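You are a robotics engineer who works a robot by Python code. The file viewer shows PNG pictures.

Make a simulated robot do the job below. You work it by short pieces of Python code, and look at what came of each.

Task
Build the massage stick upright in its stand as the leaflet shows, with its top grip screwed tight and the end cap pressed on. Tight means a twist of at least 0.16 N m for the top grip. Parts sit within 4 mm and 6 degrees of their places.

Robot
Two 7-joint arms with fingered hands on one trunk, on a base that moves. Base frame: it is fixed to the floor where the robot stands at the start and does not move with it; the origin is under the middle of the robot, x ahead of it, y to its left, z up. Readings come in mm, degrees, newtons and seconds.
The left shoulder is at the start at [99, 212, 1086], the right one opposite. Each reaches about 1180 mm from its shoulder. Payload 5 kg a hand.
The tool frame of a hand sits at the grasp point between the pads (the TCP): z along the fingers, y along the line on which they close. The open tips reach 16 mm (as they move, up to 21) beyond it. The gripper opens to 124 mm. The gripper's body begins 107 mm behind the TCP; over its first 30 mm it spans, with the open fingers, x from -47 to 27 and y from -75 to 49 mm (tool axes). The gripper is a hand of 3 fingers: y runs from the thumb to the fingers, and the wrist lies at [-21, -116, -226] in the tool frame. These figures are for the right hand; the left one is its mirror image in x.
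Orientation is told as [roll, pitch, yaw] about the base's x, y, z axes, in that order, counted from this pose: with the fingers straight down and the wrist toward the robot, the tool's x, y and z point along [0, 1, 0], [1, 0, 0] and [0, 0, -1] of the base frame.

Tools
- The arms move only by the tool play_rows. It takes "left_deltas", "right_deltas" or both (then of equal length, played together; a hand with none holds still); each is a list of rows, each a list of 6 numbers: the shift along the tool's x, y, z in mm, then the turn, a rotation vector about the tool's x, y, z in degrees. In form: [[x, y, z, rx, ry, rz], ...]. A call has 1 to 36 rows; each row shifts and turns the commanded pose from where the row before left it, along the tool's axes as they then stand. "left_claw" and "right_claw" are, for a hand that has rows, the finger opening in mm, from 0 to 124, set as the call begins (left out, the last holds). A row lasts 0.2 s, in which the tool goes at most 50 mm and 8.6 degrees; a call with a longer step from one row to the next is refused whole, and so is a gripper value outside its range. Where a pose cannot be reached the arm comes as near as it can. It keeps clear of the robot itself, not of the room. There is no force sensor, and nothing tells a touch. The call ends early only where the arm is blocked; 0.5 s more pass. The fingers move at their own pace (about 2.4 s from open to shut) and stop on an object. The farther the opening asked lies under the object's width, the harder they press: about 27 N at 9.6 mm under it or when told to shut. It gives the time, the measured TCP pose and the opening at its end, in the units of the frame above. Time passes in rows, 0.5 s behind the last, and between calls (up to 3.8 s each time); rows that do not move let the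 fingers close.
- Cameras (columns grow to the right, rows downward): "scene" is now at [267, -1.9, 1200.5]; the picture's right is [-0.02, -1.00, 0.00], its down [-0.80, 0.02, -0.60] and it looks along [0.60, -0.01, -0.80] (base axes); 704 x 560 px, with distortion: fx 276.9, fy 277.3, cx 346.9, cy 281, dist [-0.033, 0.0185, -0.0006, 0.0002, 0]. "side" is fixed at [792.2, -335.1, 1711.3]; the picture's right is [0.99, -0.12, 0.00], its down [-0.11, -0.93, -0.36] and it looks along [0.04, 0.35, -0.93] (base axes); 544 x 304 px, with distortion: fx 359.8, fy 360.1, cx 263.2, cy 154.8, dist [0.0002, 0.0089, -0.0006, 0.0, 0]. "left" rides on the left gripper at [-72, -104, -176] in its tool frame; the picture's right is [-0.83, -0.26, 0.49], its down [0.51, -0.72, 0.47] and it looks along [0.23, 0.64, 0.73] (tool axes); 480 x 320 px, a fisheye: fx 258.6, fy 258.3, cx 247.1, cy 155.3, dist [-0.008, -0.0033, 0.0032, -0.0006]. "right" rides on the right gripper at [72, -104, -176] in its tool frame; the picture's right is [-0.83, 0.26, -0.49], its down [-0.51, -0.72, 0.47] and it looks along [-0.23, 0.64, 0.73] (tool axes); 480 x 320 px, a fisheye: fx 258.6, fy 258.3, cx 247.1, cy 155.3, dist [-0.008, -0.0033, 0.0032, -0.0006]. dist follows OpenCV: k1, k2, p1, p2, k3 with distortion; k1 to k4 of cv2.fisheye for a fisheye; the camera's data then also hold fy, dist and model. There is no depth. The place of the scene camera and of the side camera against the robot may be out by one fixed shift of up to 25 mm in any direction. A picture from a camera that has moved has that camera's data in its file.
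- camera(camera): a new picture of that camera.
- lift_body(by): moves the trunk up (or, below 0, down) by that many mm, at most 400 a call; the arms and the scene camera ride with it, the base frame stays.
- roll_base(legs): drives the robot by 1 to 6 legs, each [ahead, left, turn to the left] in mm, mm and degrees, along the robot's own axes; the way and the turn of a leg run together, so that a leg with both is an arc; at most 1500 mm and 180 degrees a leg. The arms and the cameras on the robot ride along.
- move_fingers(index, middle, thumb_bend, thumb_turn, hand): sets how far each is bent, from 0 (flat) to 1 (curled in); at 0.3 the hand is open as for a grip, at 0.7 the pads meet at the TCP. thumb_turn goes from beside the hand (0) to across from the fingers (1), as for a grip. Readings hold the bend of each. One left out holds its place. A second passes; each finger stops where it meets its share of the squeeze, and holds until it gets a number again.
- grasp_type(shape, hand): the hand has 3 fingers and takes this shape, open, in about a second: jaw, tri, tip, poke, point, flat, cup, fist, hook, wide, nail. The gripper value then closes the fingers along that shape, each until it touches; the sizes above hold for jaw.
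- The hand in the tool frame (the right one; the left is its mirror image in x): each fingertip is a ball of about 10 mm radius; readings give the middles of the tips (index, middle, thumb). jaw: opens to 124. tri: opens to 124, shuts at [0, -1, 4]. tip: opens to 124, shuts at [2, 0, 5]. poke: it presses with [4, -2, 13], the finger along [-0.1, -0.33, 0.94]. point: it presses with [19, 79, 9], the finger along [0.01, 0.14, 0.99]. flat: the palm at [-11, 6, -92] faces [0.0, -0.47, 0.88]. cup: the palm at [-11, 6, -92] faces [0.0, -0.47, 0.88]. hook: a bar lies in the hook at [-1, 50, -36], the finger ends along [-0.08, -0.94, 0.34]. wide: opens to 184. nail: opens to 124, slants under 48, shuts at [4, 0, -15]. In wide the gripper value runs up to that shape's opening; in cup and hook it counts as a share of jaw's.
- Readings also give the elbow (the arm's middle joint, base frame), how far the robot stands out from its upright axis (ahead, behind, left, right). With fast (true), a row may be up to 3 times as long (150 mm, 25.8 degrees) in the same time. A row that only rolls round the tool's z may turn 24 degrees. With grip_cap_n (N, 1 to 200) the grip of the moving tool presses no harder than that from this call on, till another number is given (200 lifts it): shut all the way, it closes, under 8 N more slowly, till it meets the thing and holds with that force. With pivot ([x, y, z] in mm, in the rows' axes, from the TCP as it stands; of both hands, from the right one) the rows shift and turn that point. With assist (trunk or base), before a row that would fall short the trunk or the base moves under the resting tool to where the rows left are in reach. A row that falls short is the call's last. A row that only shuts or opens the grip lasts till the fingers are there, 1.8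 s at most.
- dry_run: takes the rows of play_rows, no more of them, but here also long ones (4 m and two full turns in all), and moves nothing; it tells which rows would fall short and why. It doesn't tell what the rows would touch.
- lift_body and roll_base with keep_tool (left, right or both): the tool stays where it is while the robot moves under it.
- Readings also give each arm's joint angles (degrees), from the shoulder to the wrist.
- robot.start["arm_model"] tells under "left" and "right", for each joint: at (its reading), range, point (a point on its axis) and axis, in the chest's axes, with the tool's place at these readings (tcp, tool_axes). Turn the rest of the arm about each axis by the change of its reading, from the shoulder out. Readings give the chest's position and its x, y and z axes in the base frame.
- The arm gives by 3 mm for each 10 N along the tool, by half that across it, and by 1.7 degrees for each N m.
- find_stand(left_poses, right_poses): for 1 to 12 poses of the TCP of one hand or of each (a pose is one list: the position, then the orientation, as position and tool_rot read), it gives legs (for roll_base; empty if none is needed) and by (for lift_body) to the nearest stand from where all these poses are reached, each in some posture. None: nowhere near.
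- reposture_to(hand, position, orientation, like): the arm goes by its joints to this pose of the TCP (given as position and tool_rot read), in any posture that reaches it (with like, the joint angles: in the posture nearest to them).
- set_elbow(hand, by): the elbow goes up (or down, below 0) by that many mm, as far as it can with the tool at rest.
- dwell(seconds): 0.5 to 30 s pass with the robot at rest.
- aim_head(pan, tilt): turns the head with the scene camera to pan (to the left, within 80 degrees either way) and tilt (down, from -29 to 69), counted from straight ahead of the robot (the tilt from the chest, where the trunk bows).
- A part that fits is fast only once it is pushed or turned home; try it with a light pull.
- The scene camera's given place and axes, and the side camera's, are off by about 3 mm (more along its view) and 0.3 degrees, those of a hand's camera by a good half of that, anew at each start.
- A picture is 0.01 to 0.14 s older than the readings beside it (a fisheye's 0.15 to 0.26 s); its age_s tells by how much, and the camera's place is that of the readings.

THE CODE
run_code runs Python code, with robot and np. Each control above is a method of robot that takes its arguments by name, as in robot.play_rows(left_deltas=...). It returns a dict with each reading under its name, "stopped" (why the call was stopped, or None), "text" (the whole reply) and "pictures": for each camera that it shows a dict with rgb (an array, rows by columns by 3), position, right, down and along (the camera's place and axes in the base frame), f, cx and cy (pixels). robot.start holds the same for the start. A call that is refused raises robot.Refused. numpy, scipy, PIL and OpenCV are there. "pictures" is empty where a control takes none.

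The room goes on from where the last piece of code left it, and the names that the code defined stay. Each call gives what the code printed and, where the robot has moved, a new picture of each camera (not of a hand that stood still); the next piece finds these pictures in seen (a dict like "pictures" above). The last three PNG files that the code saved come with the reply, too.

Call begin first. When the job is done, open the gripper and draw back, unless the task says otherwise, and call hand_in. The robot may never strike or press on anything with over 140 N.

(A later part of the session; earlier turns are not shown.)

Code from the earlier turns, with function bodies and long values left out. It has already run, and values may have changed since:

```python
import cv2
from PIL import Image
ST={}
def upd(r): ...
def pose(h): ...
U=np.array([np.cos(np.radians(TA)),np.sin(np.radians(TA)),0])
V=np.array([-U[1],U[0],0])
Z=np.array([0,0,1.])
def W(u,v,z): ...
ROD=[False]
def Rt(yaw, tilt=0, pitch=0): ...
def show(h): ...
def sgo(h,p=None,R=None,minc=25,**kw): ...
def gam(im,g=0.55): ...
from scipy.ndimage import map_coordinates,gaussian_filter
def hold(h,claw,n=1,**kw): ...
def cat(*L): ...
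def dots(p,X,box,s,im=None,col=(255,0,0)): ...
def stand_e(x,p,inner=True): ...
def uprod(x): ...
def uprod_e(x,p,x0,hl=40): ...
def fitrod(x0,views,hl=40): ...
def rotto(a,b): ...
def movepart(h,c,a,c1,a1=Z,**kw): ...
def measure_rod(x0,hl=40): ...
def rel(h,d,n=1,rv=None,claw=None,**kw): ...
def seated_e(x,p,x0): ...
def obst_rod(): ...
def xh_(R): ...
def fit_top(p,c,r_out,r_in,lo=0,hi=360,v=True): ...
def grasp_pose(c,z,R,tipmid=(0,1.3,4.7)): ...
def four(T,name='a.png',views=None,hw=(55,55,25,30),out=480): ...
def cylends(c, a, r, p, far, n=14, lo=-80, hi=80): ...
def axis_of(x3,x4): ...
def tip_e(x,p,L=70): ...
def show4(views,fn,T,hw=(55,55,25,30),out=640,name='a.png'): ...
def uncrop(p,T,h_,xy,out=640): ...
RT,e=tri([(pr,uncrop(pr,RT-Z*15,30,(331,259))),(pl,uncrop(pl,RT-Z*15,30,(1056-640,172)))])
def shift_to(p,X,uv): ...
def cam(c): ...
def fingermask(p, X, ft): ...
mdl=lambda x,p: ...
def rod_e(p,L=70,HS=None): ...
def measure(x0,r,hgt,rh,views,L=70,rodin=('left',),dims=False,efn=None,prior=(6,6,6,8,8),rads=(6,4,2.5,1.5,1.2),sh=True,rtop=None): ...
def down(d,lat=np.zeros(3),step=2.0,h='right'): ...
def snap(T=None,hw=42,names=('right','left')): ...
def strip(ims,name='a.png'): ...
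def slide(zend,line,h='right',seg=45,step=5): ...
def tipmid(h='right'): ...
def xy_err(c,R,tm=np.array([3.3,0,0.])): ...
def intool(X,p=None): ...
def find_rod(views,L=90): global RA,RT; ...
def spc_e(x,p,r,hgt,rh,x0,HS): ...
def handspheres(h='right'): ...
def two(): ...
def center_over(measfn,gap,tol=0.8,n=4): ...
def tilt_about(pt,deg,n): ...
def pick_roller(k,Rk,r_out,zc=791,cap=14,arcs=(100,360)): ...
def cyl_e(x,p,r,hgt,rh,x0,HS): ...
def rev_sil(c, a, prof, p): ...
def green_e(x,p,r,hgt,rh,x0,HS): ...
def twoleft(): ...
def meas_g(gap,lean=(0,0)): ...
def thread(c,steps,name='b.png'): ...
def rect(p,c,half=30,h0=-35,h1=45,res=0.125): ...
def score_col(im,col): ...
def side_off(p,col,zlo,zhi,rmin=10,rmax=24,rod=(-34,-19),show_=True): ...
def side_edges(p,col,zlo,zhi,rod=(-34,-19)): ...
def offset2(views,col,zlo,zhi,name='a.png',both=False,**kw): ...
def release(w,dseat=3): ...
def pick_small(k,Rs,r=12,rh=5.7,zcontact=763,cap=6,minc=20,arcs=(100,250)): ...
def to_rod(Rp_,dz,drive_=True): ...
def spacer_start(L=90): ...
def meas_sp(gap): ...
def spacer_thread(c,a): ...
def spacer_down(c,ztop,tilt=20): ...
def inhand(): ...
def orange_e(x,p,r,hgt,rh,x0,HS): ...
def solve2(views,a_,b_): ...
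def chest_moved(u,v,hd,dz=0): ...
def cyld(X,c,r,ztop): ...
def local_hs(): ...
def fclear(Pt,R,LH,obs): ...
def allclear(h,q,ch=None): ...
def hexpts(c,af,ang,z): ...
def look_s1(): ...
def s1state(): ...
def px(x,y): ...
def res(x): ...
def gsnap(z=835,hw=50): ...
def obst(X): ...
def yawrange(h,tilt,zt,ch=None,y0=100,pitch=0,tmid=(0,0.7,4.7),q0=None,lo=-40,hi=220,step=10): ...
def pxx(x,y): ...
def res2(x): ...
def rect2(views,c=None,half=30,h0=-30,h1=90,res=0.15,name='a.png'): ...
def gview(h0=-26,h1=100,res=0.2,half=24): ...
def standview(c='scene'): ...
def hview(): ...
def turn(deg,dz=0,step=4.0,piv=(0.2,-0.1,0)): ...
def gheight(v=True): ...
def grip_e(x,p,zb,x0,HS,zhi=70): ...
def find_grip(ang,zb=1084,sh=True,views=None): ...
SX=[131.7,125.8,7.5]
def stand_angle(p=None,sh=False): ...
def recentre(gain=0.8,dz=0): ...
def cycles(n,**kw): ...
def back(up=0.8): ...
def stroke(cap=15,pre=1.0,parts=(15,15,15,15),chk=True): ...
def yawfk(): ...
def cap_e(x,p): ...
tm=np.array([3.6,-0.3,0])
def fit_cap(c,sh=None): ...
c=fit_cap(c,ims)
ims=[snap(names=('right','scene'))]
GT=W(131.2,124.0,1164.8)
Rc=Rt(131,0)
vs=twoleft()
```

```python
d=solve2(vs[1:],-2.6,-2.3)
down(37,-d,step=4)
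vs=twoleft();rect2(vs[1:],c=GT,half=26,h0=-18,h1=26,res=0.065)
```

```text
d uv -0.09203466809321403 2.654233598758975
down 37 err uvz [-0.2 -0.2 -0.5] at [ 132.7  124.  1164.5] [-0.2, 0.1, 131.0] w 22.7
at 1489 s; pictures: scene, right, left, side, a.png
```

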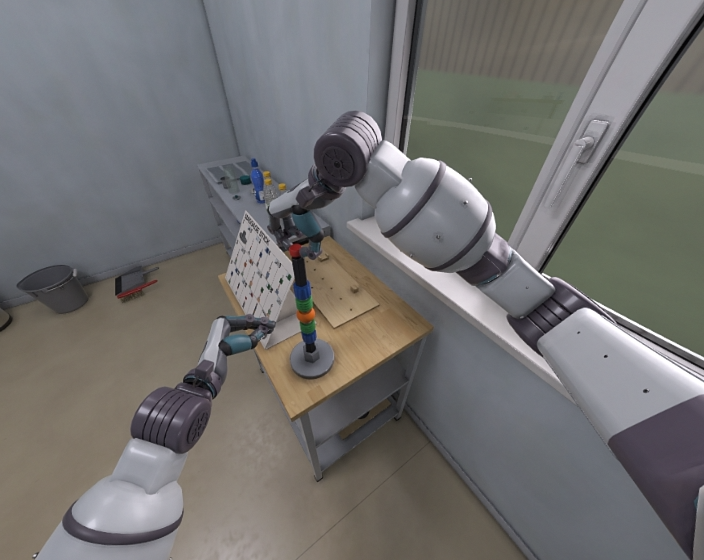

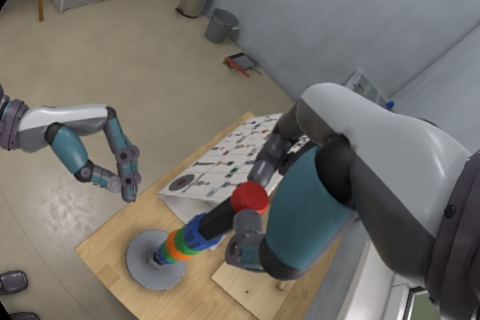

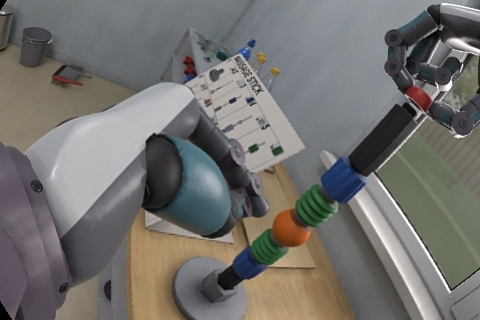

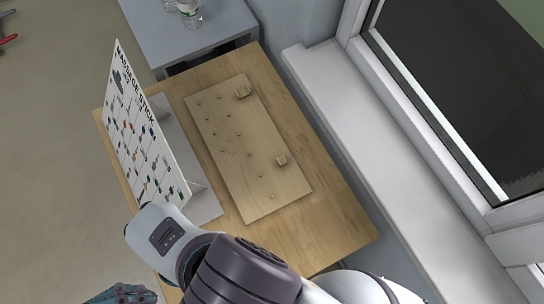

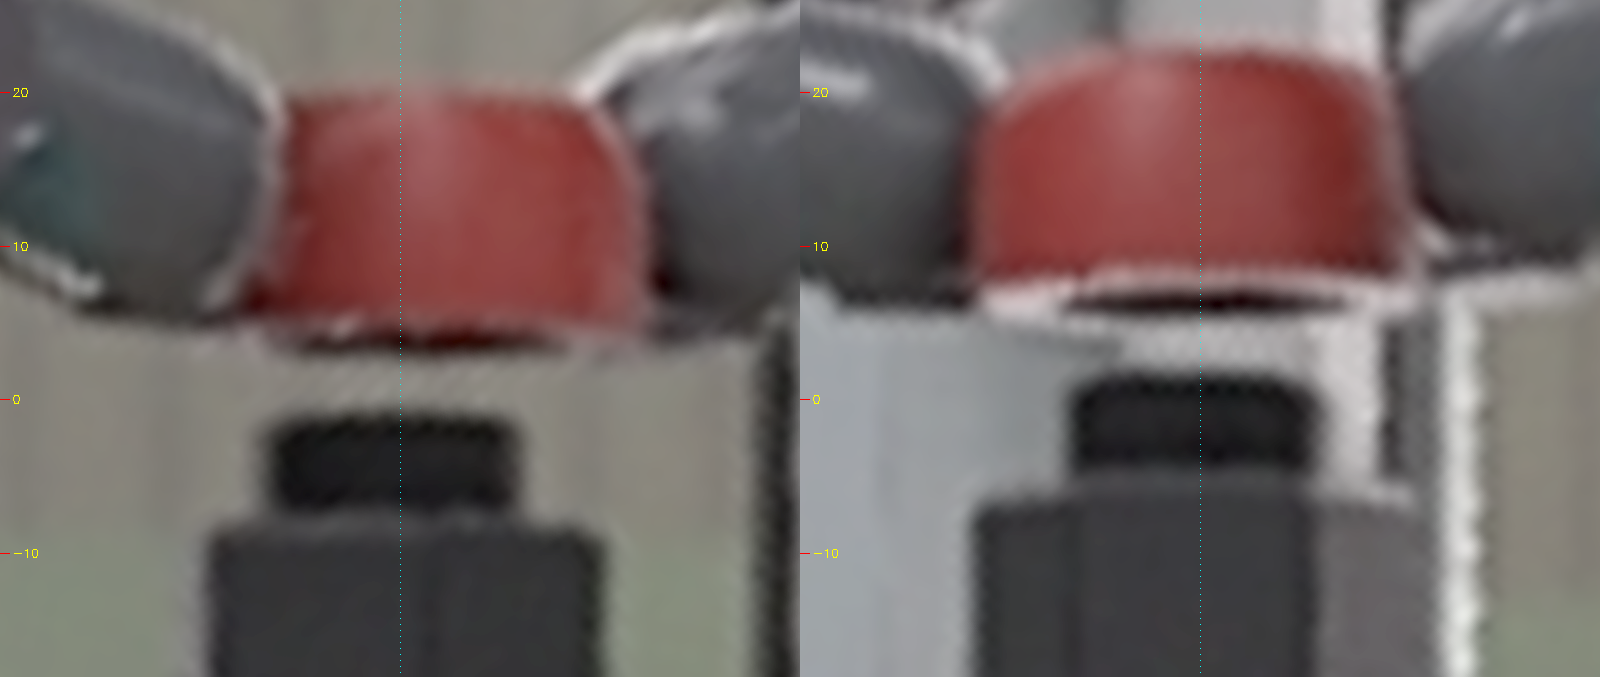

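```python
d=solve2(vs[1:],2.25,0.35)
down(1.5,-d*0.9,step=1)
vs=twoleft();rect2(vs[1:],c=GT,half=26,h0=-18,h1=26,res=0.065)
```

```text
d uv -2.31378300247787 -1.8842546953953383
down 1.5 err uvz [-1.6 -0.2 -2.5] at [ 133.6  124.7 1161.6] [-0.2, 0.1, 131.0] w 22.7
at 1494 s; pictures: scene, left, side, a.png
```

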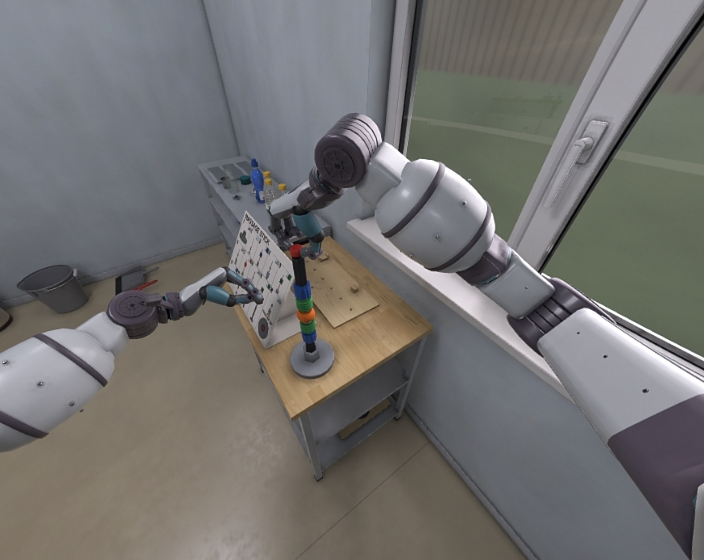

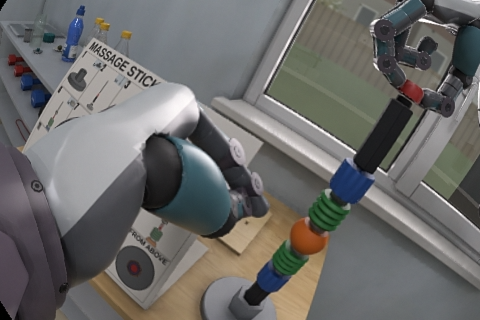

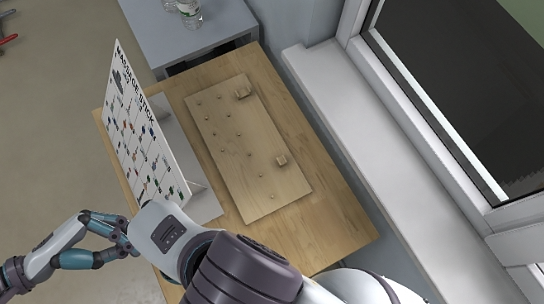

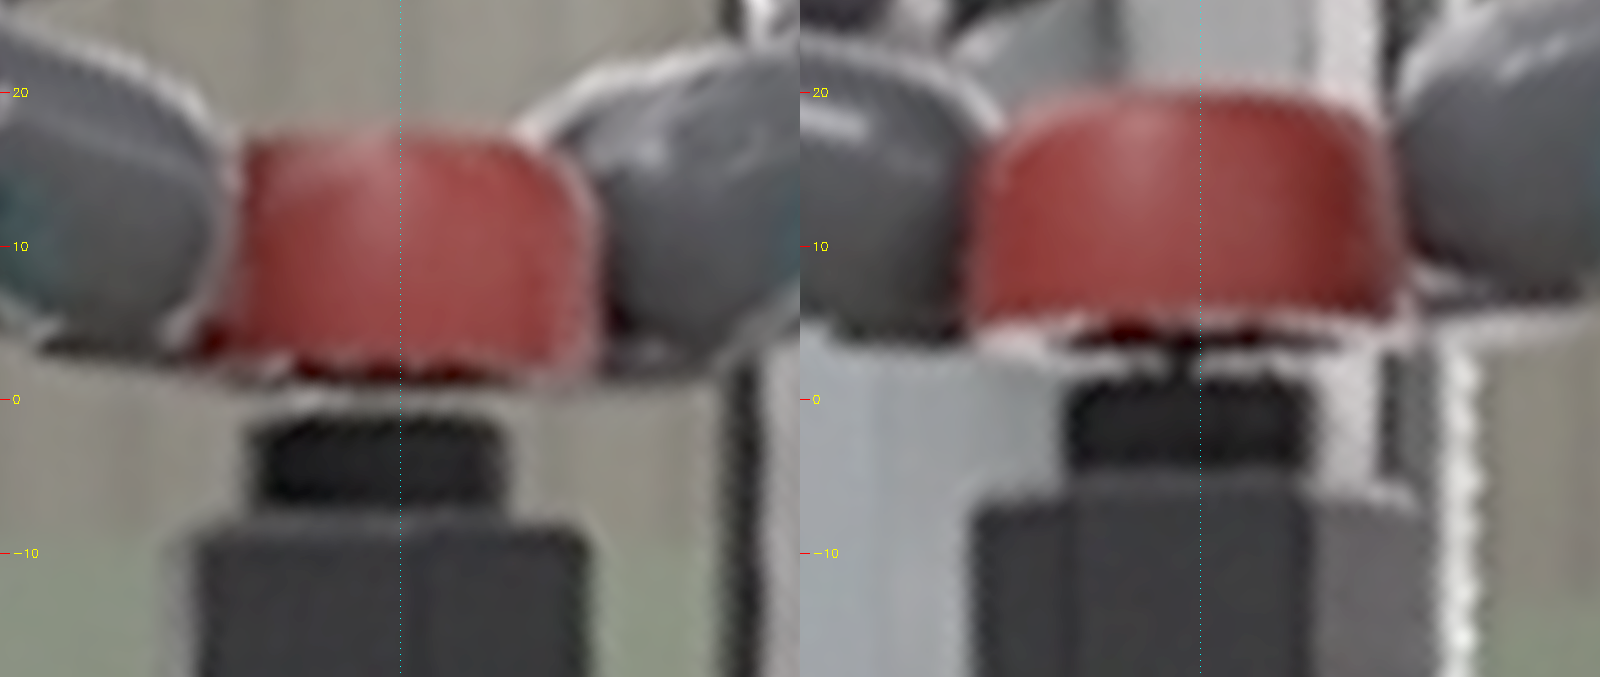

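```python
def cview(res=0.11,half=26,h0=-22,h1=26):
    robot.dwell(seconds=0.5);p=cam('left');im,ss,hh_,s=rect(p,GT,half=half,h0=h0,h1=h1,res=res);im=gam(im,.7).copy();im[::6,im.shape[1]//2]=(0,255,255)
    for z in range(int(np.ceil(h0/5))*5,h1,5):
        i=int(np.argmin(abs(hh_-z)));im[i,:8]=(255,0,0);cv2.putText(im,str(z),(9,i+4),0,0.35,(255,255,0),1)
    return im
ims=[];zc=pose('right')[0][2]
for d_,lat in ((4,V*0.35+U*0.1),(3,0*U),(2.5,0*U)):
    e=down(d_,lat,step=1.0);zc-=d_;lag=pose('right')[0][2]-zc;print('lag',lag,ST['right_fingertips']);ims.append(cview())
    if lag>3.2: break
Image.fromarray(np.hstack(ims)).save('a.png')
```

```text
down 4 err uvz [ 0.6 -1.5  2. ] at [ 135.1  125.  1159.9] [-0.2, 0.1, 131.0] w 22.7
lag 2.0 [[4.3, 20.4, -15.2], [-12.7, -3.4, -70.0], [3.3, -24.8, -17.5]]
down 3 err uvz [-0.6  0.2 -1.7] at [ 134.6  125.2 1155.2] [-0.2, 0.1, 131.0] w 22.7
lag 0.2999999999999545 [[4.3, 20.4, -15.2], [-12.7, -3.4, -70.0], [2.8, -23.3, -17.0]]
down 2.5 err uvz [ 1.4 -0.1  1.9] at [ 135.9  125.1 1154.6] [-0.2, 0.1, 131.0] w 22.6
lag 2.199999999999818 [[4.3, 20.4, -15.2], [-12.7, -3.4, -70.0], [2.8, -23.3, -17.0]]
at 1499 s; pictures: scene, right, side, a.png
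```

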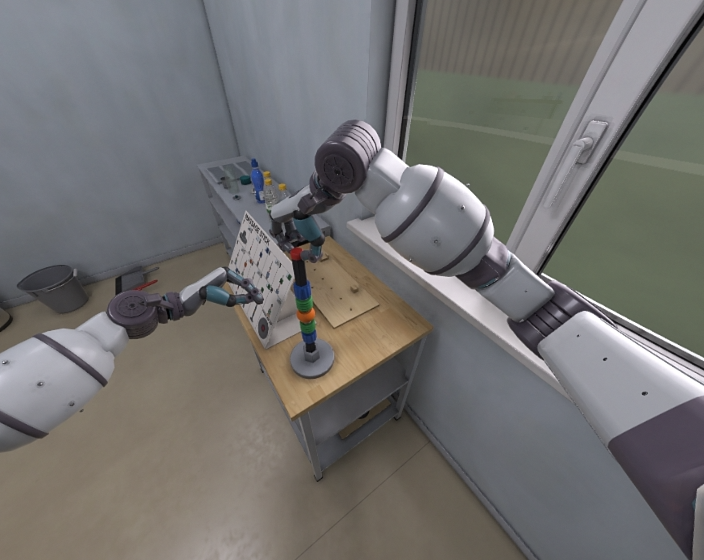

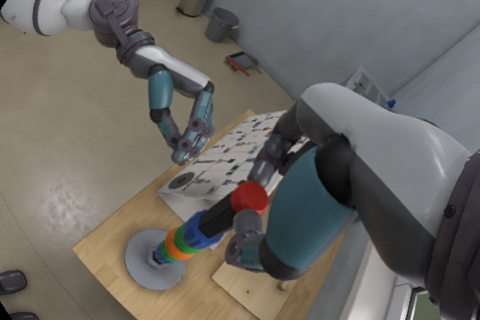

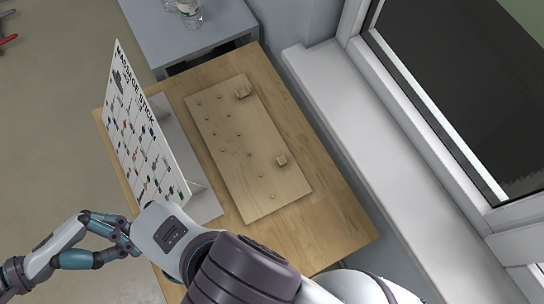

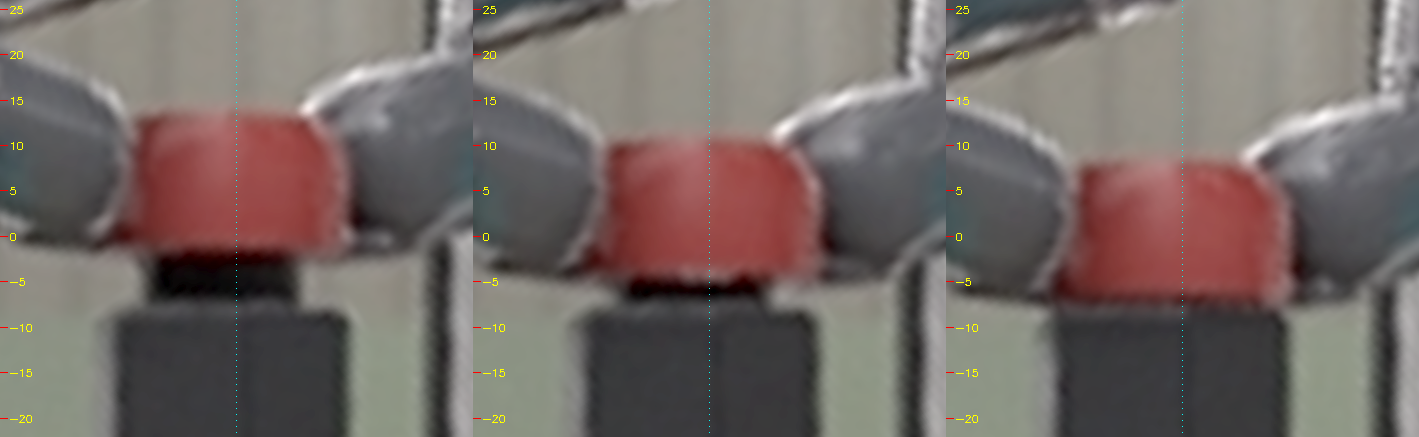

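```python
down(2,step=1);ims=[cview()]
down(-1,step=1)
hold('right',30,2);hold('right',44,2);ims.append(cview())
rel('right',Z*35,5);ims.append(cview())
def capheight():
    p=cam('left');im,ss,hh_,s=rect(p,GT,half=6,h0=-130,h1=20,res=0.1);f=im.astype(float)
    r=gaussian_filter((f[...,0]-f[...,1]).mean(1),3);b=gaussian_filter((f[...,2]-f[...,0]).mean(1),3)
    def pk(y,lo,hi,sg):
        m=(hh_>lo)&(hh_<hi);d=sg*np.gradient(y)*m;i=int(np.argmax(d));w=np.maximum(d[i-12:i+13]-0.5*d[i],0);return float(hh_[i-12:i+13]@w/w.sum())
    t,bt,bl=pk(r,2,16,1),pk(r,-14,0,-1),pk(b,-95,-80,1);print('cap top %.2f bottom %.2f blue top %.2f | top-blue %.2f'%(t,bt,bl,t-bl));return t
capheight()
Image.fromarray(np.hstack(ims)).save('a.png')
```

```text
down 2 err uvz [-1.9  1.3 -0.1] at [ 134.   126.3 1152.5] [-0.2, 0.1, 131.0] w 22.7
down -1 err uvz [-0.1 -0.4  0.1] at [ 134.   125.9 1153.6] [-0.2, 0.1, 131.0] w 22.7
w 30.1 [[6.1, 25.4, -15.3], [-12.9, -3.7, -60.2], [3.1, -26.0, -16.1]]
w 44.1 [[3.8, 31.9, -14.3], [-13.1, -5.1, -57.0], [2.5, -33.0, -16.8]]
right UV [ 135.2  125.9 1187.7] [ -0.2   0.1 131. ] w 44.1 j [ 69.  28. -45. 112.  60. -90.  17.] elb [ 409. -279. 1169.] (76, 'wall', 'upper') t 1504.7
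cap top 7.66 bottom -7.17 blue top -92.33 | top-blue 99.99
at 1505 s; pictures: scene, right, side, a.png
```

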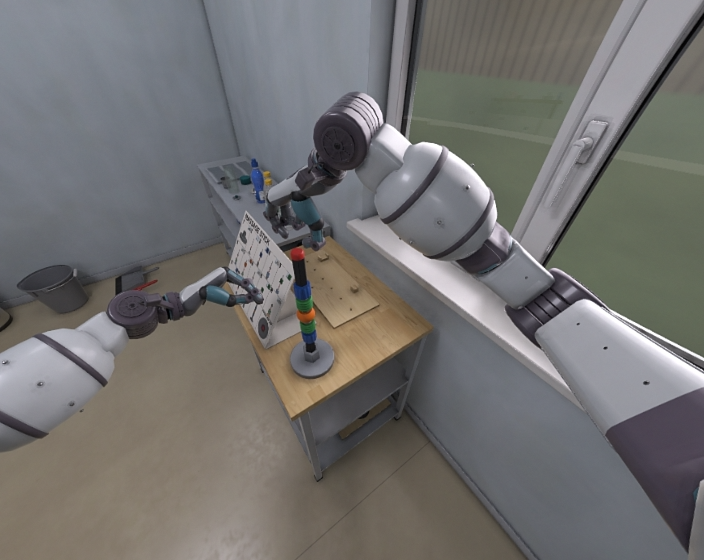

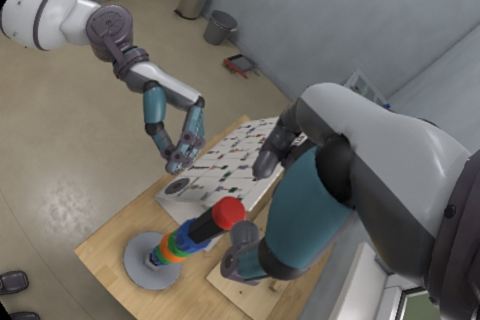

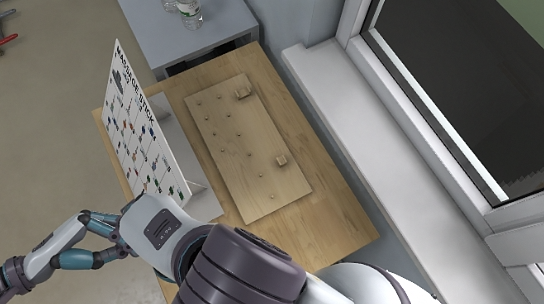

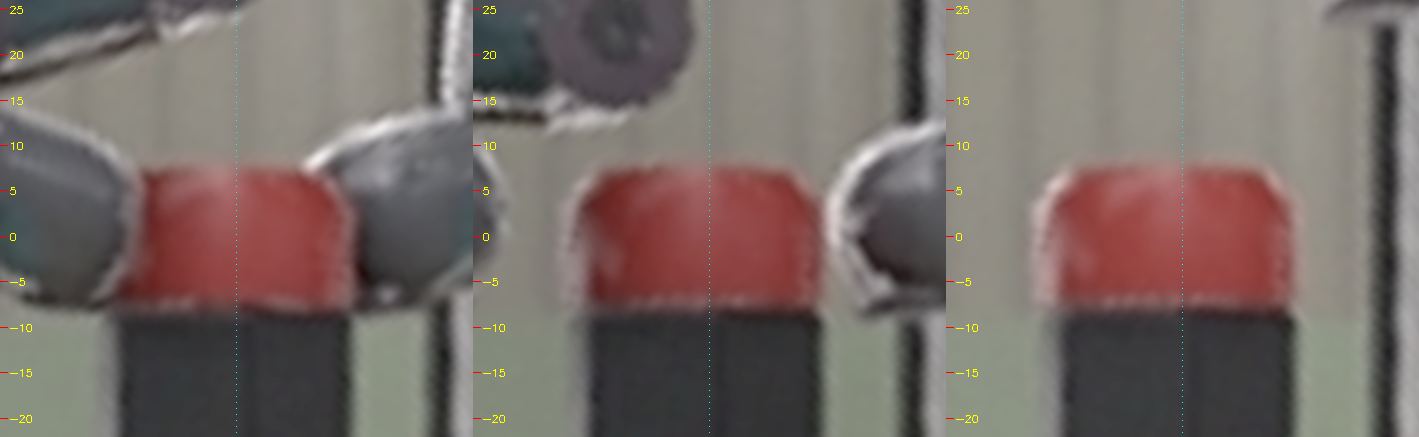

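```python
rel('right',Z*27,4)
upd(robot.grasp_type(shape='poke',hand='right'));hold('right',None,2);print(ST['right_bend'])
ft=np.array(ST['right_fingertips'][0]);print(ft)
CT=GT+Z*7.7
P_,R_=pose('right');tipc=P_+R_@ft;d=CT+Z*(10+8)-tipc
sgo('right',P_+d,None,smm=5)
vs=twoleft();rect2(vs[1:],c=GT,half=30,h0=-18,h1=50,res=0.085)
```

```text
right UV [ 135.1  126.7 1213.7] [ -0.2   0.1 131. ] w 44.1 j [ 71.  28. -44. 112.  61. -92.  18.] elb [ 410. -267. 1184.] (76, 'wall', 'upper') t 1506.4
w 0.0 [[5.0, 0.1, 3.1], [-11.9, -4.4, -56.1], [9.4, -4.2, -49.5]]
[0.71, 0.93, 1.0, 1.0]
[5.  0.1 3.1]
right UV [ 135.1  125.3 1192.6] [ -0.2   0.1 131. ] w 0.0 j [ 70.  28. -45. 112.  60. -90.  17.] elb [ 407. -279. 1176.] (75, 'wall', 'upper') t 1510.3
at 1515 s; pictures: scene, right, left, side, a.png
```

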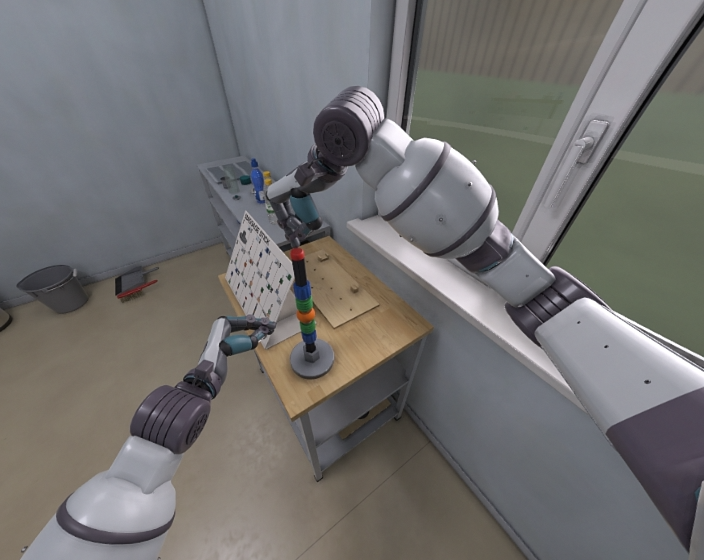

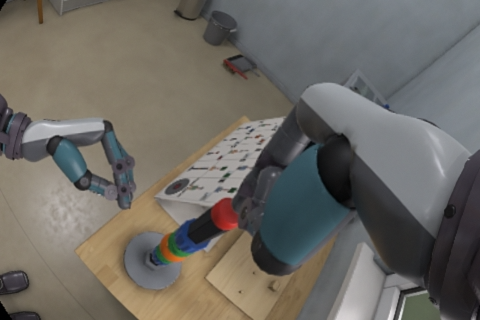

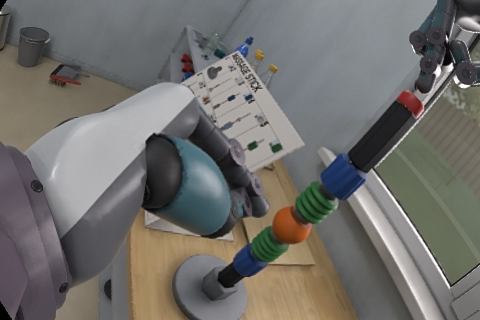

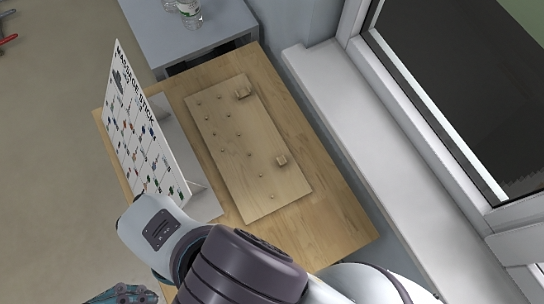

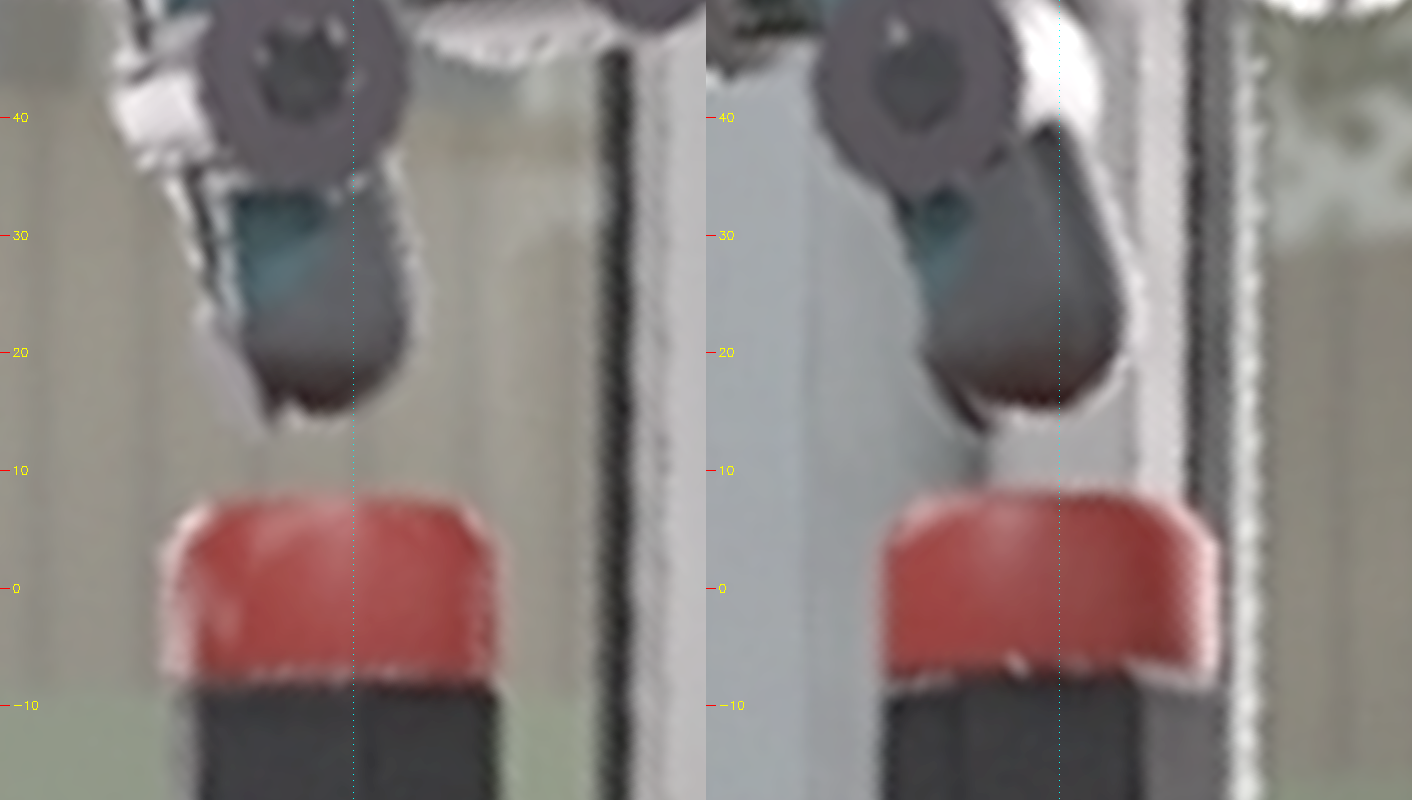

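```python
d=solve2(vs[1:],-2.2,-3.0)
hold('right',None,1,grip_cap_n=200)
down(4,-d,step=2);zc=pose('right')[0][2];ims=[cview(h1=40,res=0.14)]
for d_ in (4,3,3,3,2.5):
    e=down(d_,step=1.0);zc-=d_;lag=pose('right')[0][2]-zc;print('lag %.1f -> %.0f N'%(lag,lag/0.3),ST['right_fingertips'][0],ST['right_bend']);ims.append(cview(h1=40,res=0.14))
    if lag>8: break
Image.fromarray(np.hstack(ims[:1]+ims[-3:])).save('a.png')
```

```text
d uv -1.6111897685758358 2.530689584814358
w 0.0 [[5.2, 1.0, 4.0], [-11.9, -4.4, -56.1], [7.7, -4.2, -49.5]]
down 4 err uvz [1.1 0.2 0.5] at [ 136.5  123.  1190.3] [-0.2, 0.1, 131.0] w 0.0
down 4 err uvz [ 1.2 -1.8  1.1] at [ 137.8  121.2 1187.4] [-0.2, 0.0, 131.0] w 0.0
lag 1.1 -> 4 N [5.2, 1.0, 4.0] [0.71, 0.93, 1.0, 1.0]
down 3 err uvz [-2.   1.   2.8] at [ 135.8  122.2 1187.2] [0.0, -0.3, 131.0] w 0.0
lag 3.9 -> 13 N [4.6, 0.2, 4.1] [0.71, 0.93, 1.0, 1.0]
down 3 err uvz [ 0.2 -0.3  2.5] at [ 136.   121.9 1186.7] [0.0, -0.5, 131.1] w 0.0
lag 6.4 -> 21 N [4.6, 1.1, 3.1] [0.71, 0.93, 1.0, 1.0]
down 3 err uvz [-0.3  0.6  2.9] at [ 135.7  122.6 1186.6] [0.1, -0.6, 131.1] w 0.0
lag 9.3 -> 31 N [4.3, 0.2, 3.0] [0.71, 0.93, 1.0, 1.0]
at 1523 s; pictures: scene, right, side, a.png
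```

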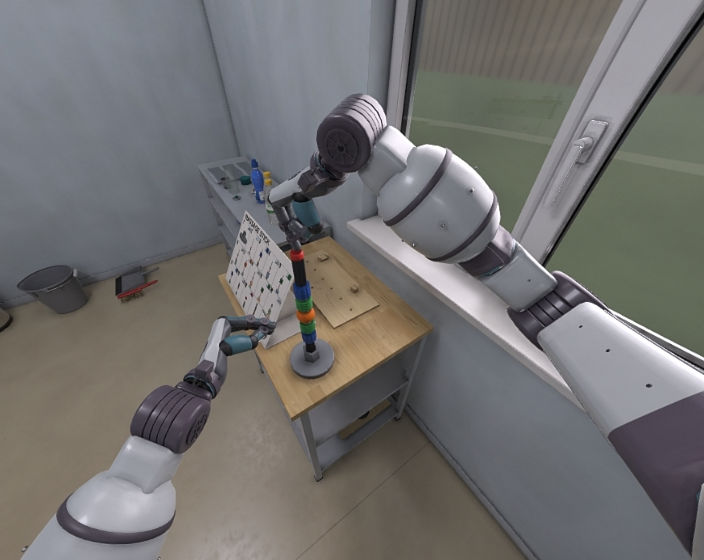

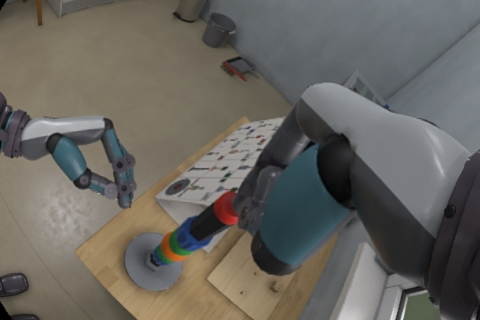

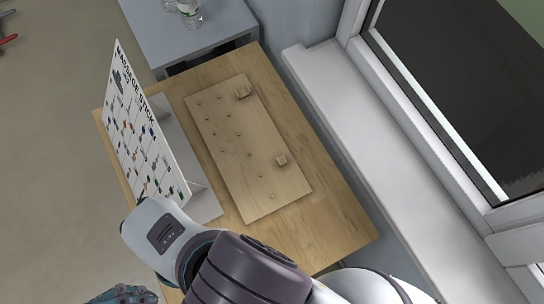

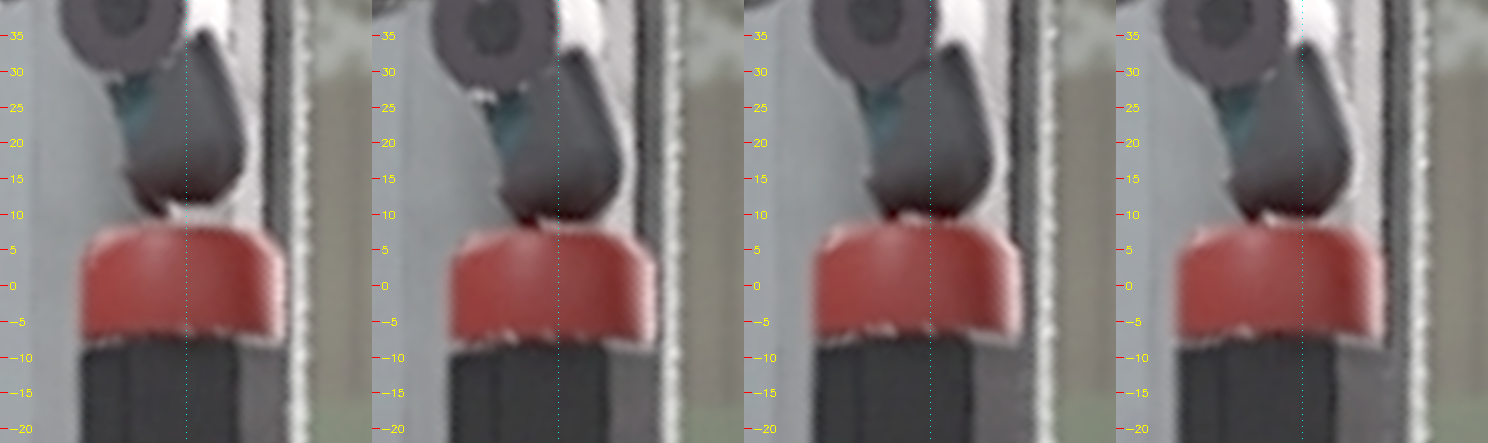

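```python
robot.dwell(seconds=1)
down(-12,step=2);rel('right',Z*25,4)
robot.dwell(seconds=0.5);t0_=capheight()
upd(robot.grasp_type(shape='nail',hand='right'));hold('right',42,3,grip_cap_n=5)
tmc=np.array([3.8,-1.0,0])
Pp=np.r_[(GT+V*0.8)[:2],1156]-Rc@tmc
sgo('right',Pp+Z*30,Rc,smm=6)
down(pose('right')[0][2]-1156,np.r_[(Pp-pose('right')[0])[:2],0]*0.6,step=3)
vs=twoleft();rect2(vs[1:],c=GT,half=36,h0=-18,h1=35,res=0.1)
```

```text
down -12 err uvz [  2.   -0.1 -10.1] at [ 137.7  122.5 1188.5] [-0.1, 0.0, 130.9] w 0.0
right UV [ 135.6  121.9 1212.6] [ -0.1   0.  130.9] w 0.0 j [ 72.  28. -45. 112.  62. -91.  18.] elb [ 414. -271. 1187.] (72, 'wall', 'upper') t 1527.7
cap top 8.83 bottom -6.12 blue top -88.10 | top-blue 96.93
w 42.8 [[2.7, 31.2, -14.9], [-13.2, -4.2, -56.3], [3.5, -30.8, -17.0]]
right UV [ 136.7  127.1 1188.4] [ -0.1   0.1 130.9] w 42.8 j [ 70.  29. -46. 112.  60. -89.  17.] elb [ 409. -279. 1171.] (74, 'wall', 'upper') t 1532.8
down 32.40000000000009 err uvz [-0.1  1.5  0.7] at [ 135.2  128.6 1156.7] [-0.1, 0.0, 130.9] w 42.8
at 1540 s; pictures: scene, right, left, side, a.png
```

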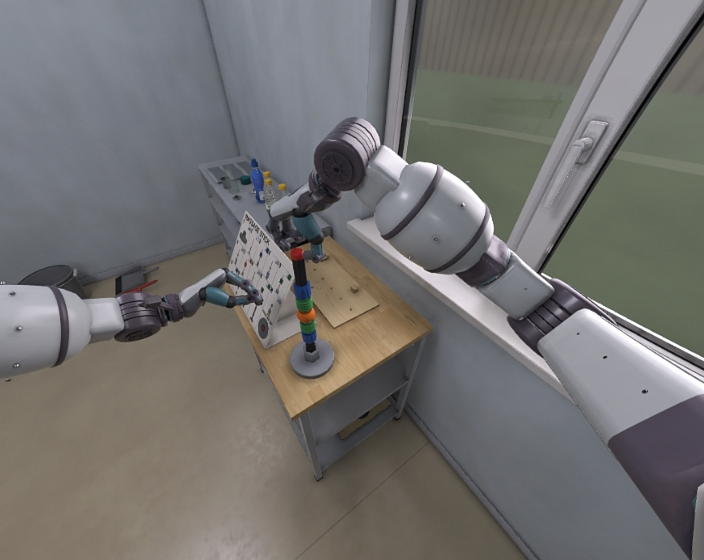

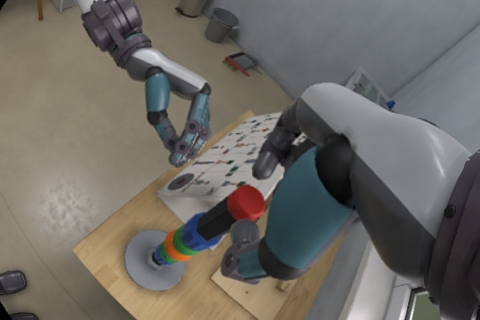

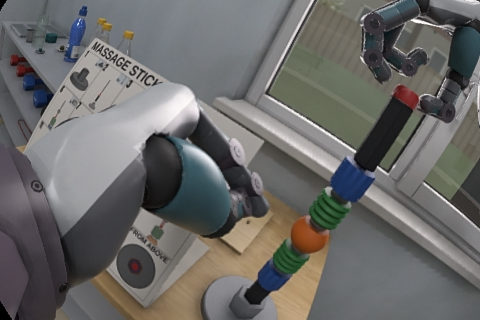

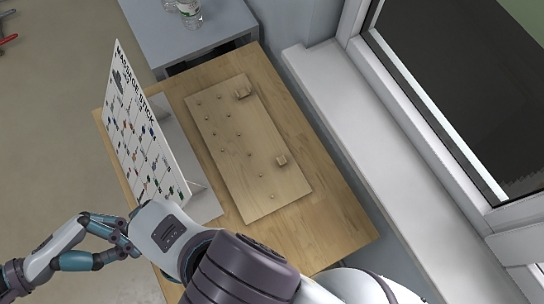

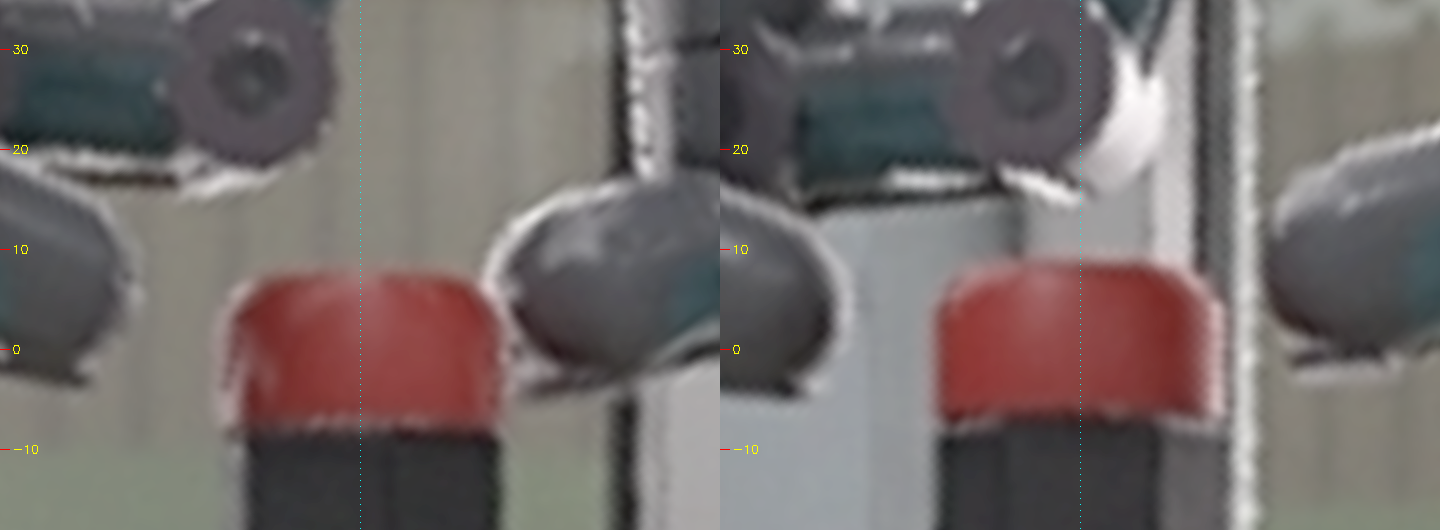

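```python
d=solve2(vs[1:],-4.4,-2.5)
down(3.5,-d*0.9,step=1.5);ims=[cview()]
hold('right',0,3,grip_cap_n=5);ims.append(cview());z0=pose('right')[0][2]
down(-2,step=1);ims.append(cview());capheight()
down(-1.5,step=0.75);ims.append(cview());capheight()
Image.fromarray(np.vstack([np.hstack(ims[:2]),np.hstack(ims[2:])])).save('a.png')
```

```text
d uv 1.8898364028912493 4.148380603050185
down 3.5 err uvz [-0.7 -2.8  0. ] at [ 132.8  122.1 1152.7] [-0.1, 0.0, 130.9] w 42.8
w 23.0 [[4.8, 21.1, -13.8], [-13.0, -4.3, -67.7], [3.4, -23.1, -16.6]]
down -2 err uvz [-0.3  2.3 -1.3] at [ 132.6  124.5 1153.8] [-0.1, 0.0, 130.9] w 22.8
cap top 7.74 bottom -7.18 blue top -92.35 | top-blue 100.09
down -1.5 err uvz [-0.6 -1.2  0.3] at [ 132.   123.4 1155.6] [-0.1, 0.0, 130.9] w 22.0
cap top 7.73 bottom -7.09 blue top -92.15 | top-blue 99.87
at 1546 s; pictures: scene, right, side, a.png
```

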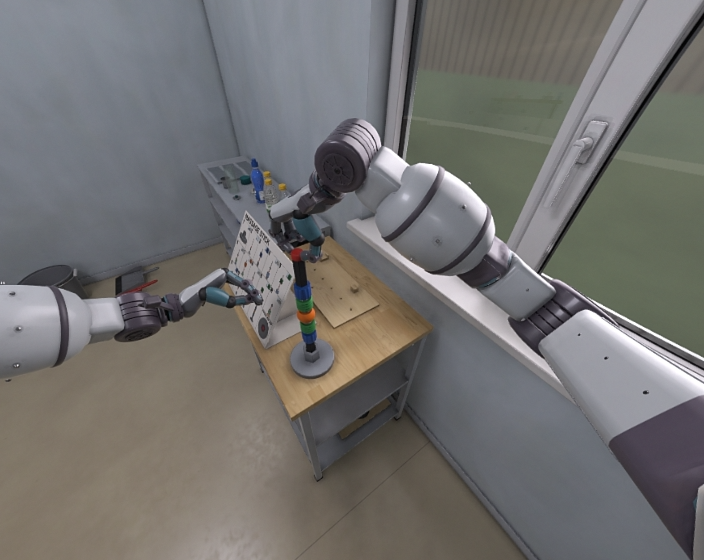

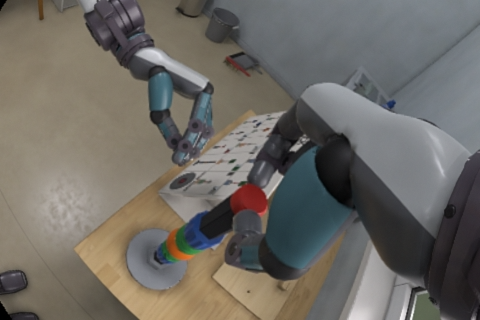

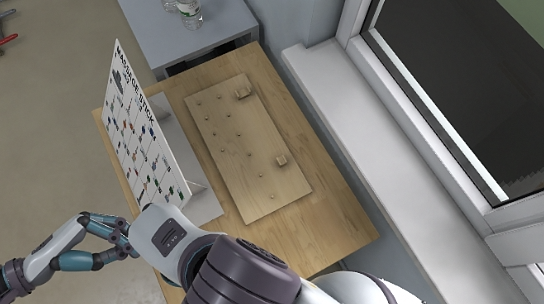

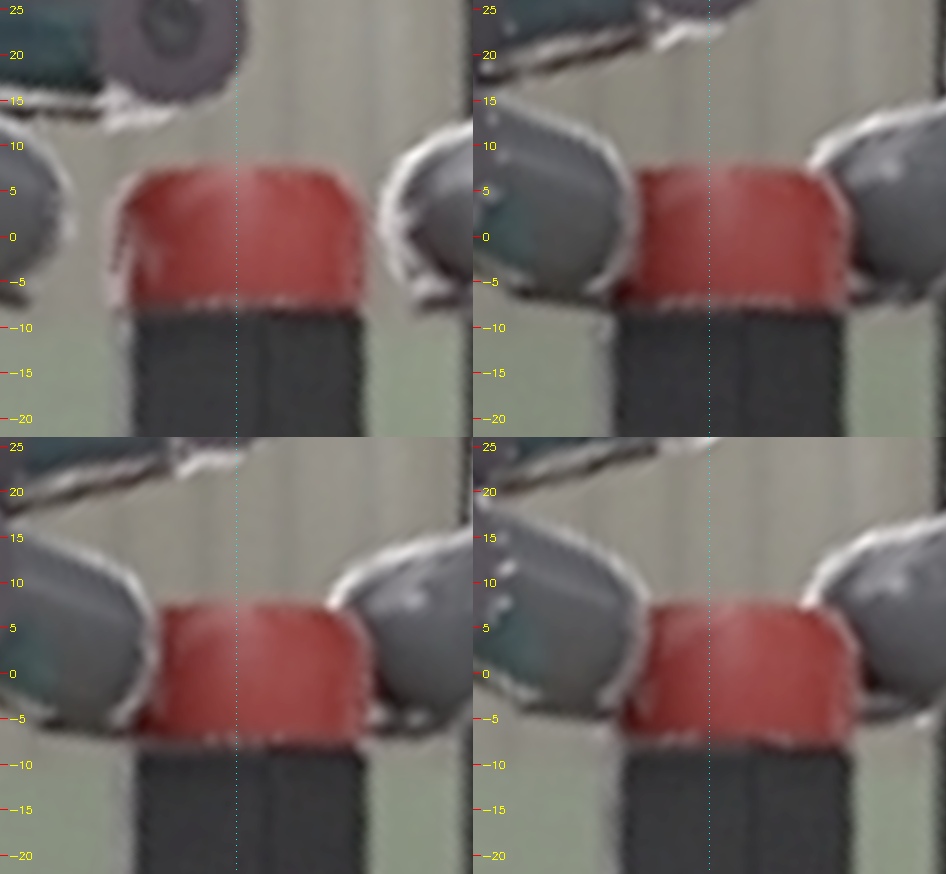

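```python
hold('right',32,2);hold('right',48,2)
rel('right',Z*55,7)
ROD[0]=1175
sgo('right',W(250,120,1215),Rt(120,0),smm=10,sdeg=2,minc=5)
sgo('right',W(300,20,1130),Rt(100,15),smm=12,sdeg=2.5)
robot.dwell(seconds=0.5);p=cam('left')
def tall(p):
    im,ss,hh_,s_=rect(p,RT,half=45,h0=-335,h1=90,res=0.4);im=gam(im,.8).copy()
    for z in range(770,1185,10):
        i=int(np.argmin(abs(hh_-(z-RT[2]))));im[i,:6 if z%50 else 20]=(255,0,0)
        if z%50==0: cv2.putText(im,str(z),(2,i-3),0,0.45,(255,255,0),1)
    return im
capheight()
vs=twoleft();Image.fromarray(np.hstack([tall(vs[1]),tall(vs[2])])).save('a.png');print(stand_angle(),SX)
```

```text
w 33.0 [[4.2, 25.7, -15.0], [-13.2, -4.4, -59.1], [2.4, -26.5, -16.2]]
w 48.2 [[2.7, 34.1, -14.4], [-13.3, -5.2, -56.6], [2.9, -35.6, -15.7]]
right UV [ 132.4  123.5 1210. ] [ -0.1   0.  130.9] w 48.0 j [ 71.  28. -45. 112.  61. -91.  18.] elb [ 413. -269. 1182.] (74, 'wall', 'upper') t 1550.9
right UV [ 249.9  119.6 1214.5] [  0.5   0.  120.5] w 48.0 j [ 70.  36. -40. 109.  61. -90.  17.] elb [ 449. -324. 1193.] (37, 'wall', 'upper') t 1553.9
Traceback (most recent call last):
  File "code204", line 5, in <module>
    sgo('right',W(300,20,1130),Rt(100,15),smm=12,sdeg=2.5)
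    ~~~^^^^^^^^^^^^^^^^^^^^^^^^^^^^^^^^^^^^^^^^^^^^^^^^^^^
  File "code15", line 25, in sgo
    if not ok or w[0]<minc: raise RuntimeError(f'unsafe {ok} {w} {q}')
                            ^^^^^^^^^^^^^^^^^^^^^^^^^^^^^^^^^^^^^^^^^^
RuntimeError: unsafe True (13, 'wall', 'upper') [ 48.7  49.8 -28.9 120.6  60.9 -80.4  36.9]
at 1554 s; pictures: scene, right, side
```

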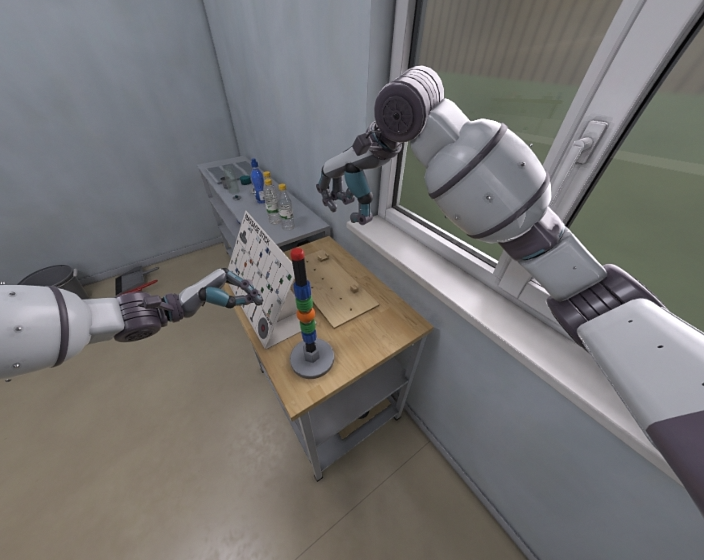

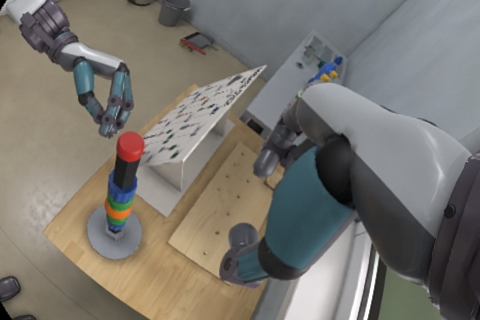

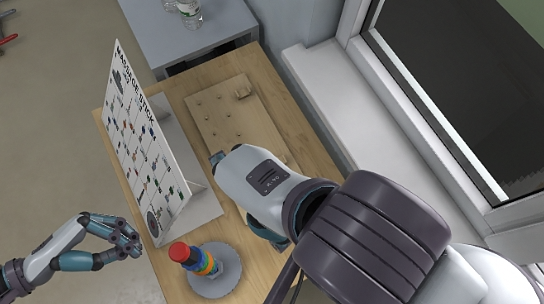

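```python
upd(robot.set_elbow(hand='right',by=-90));show('right')
sgo('right',W(300,210,1130),Rt(100,15),smm=12,sdeg=2.5)
robot.dwell(seconds=0.5)
def tall(p):
    im,ss,hh_,s_=rect(p,RT,half=60,h0=-345,h1=90,res=0.4);im=gam(im,.8).copy()
    for z in range(770,1185,10):
        i=int(np.argmin(abs(hh_-(z-RT[2]))));im[i,:6 if z%50 else 20]=(255,0,0)
        if z%50==0: cv2.putText(im,str(z),(2,i-3),0,0.45,(255,255,0),1)
    im[::6,im.shape[1]//2]=(0,255,255)
    return im
capheight()
vs=twoleft();Image.fromarray(np.hstack([tall(vs[1]),tall(vs[2])])).save('a.png');print(stand_angle(),SX)
a0=robot.start['pictures']['side']['rgb'];a1=cam('side')['rgb']
Image.fromarray(cv2.resize(np.hstack([a0[10:,70:400],a1[10:,70:400]]),None,fx=2.3,fy=2.3,interpolation=cv2.INTER_CUBIC)).save('b.png')
```

```text
right UV [ 251.   121.4 1215.9] [  0.5  -0.1 120.2] w 48.0 j [  60.   21.  -21.  109.   47. -106.    7.] elb [ 356. -272. 1104.] (128, 'wall', 'upper') t 1555.3
right UV [ 300.4  208.6 1128.7] [ 14.7  -0.1 100.3] w 48.0 j [ 56.  19. -20.  94.  41. -91.  18.] elb [ 336. -274. 1077.] (129, 'wall', 'fore') t 1558.1
cap top 7.56 bottom -7.35 blue top -92.52 | top-blue 100.07
8.094762555037262 [np.float64(131.70187870639927), np.float64(125.62109398799998), np.float64(8.094762555037262)]
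at 1564 s; pictures: scene, right, left, side, a.png, b.png
```

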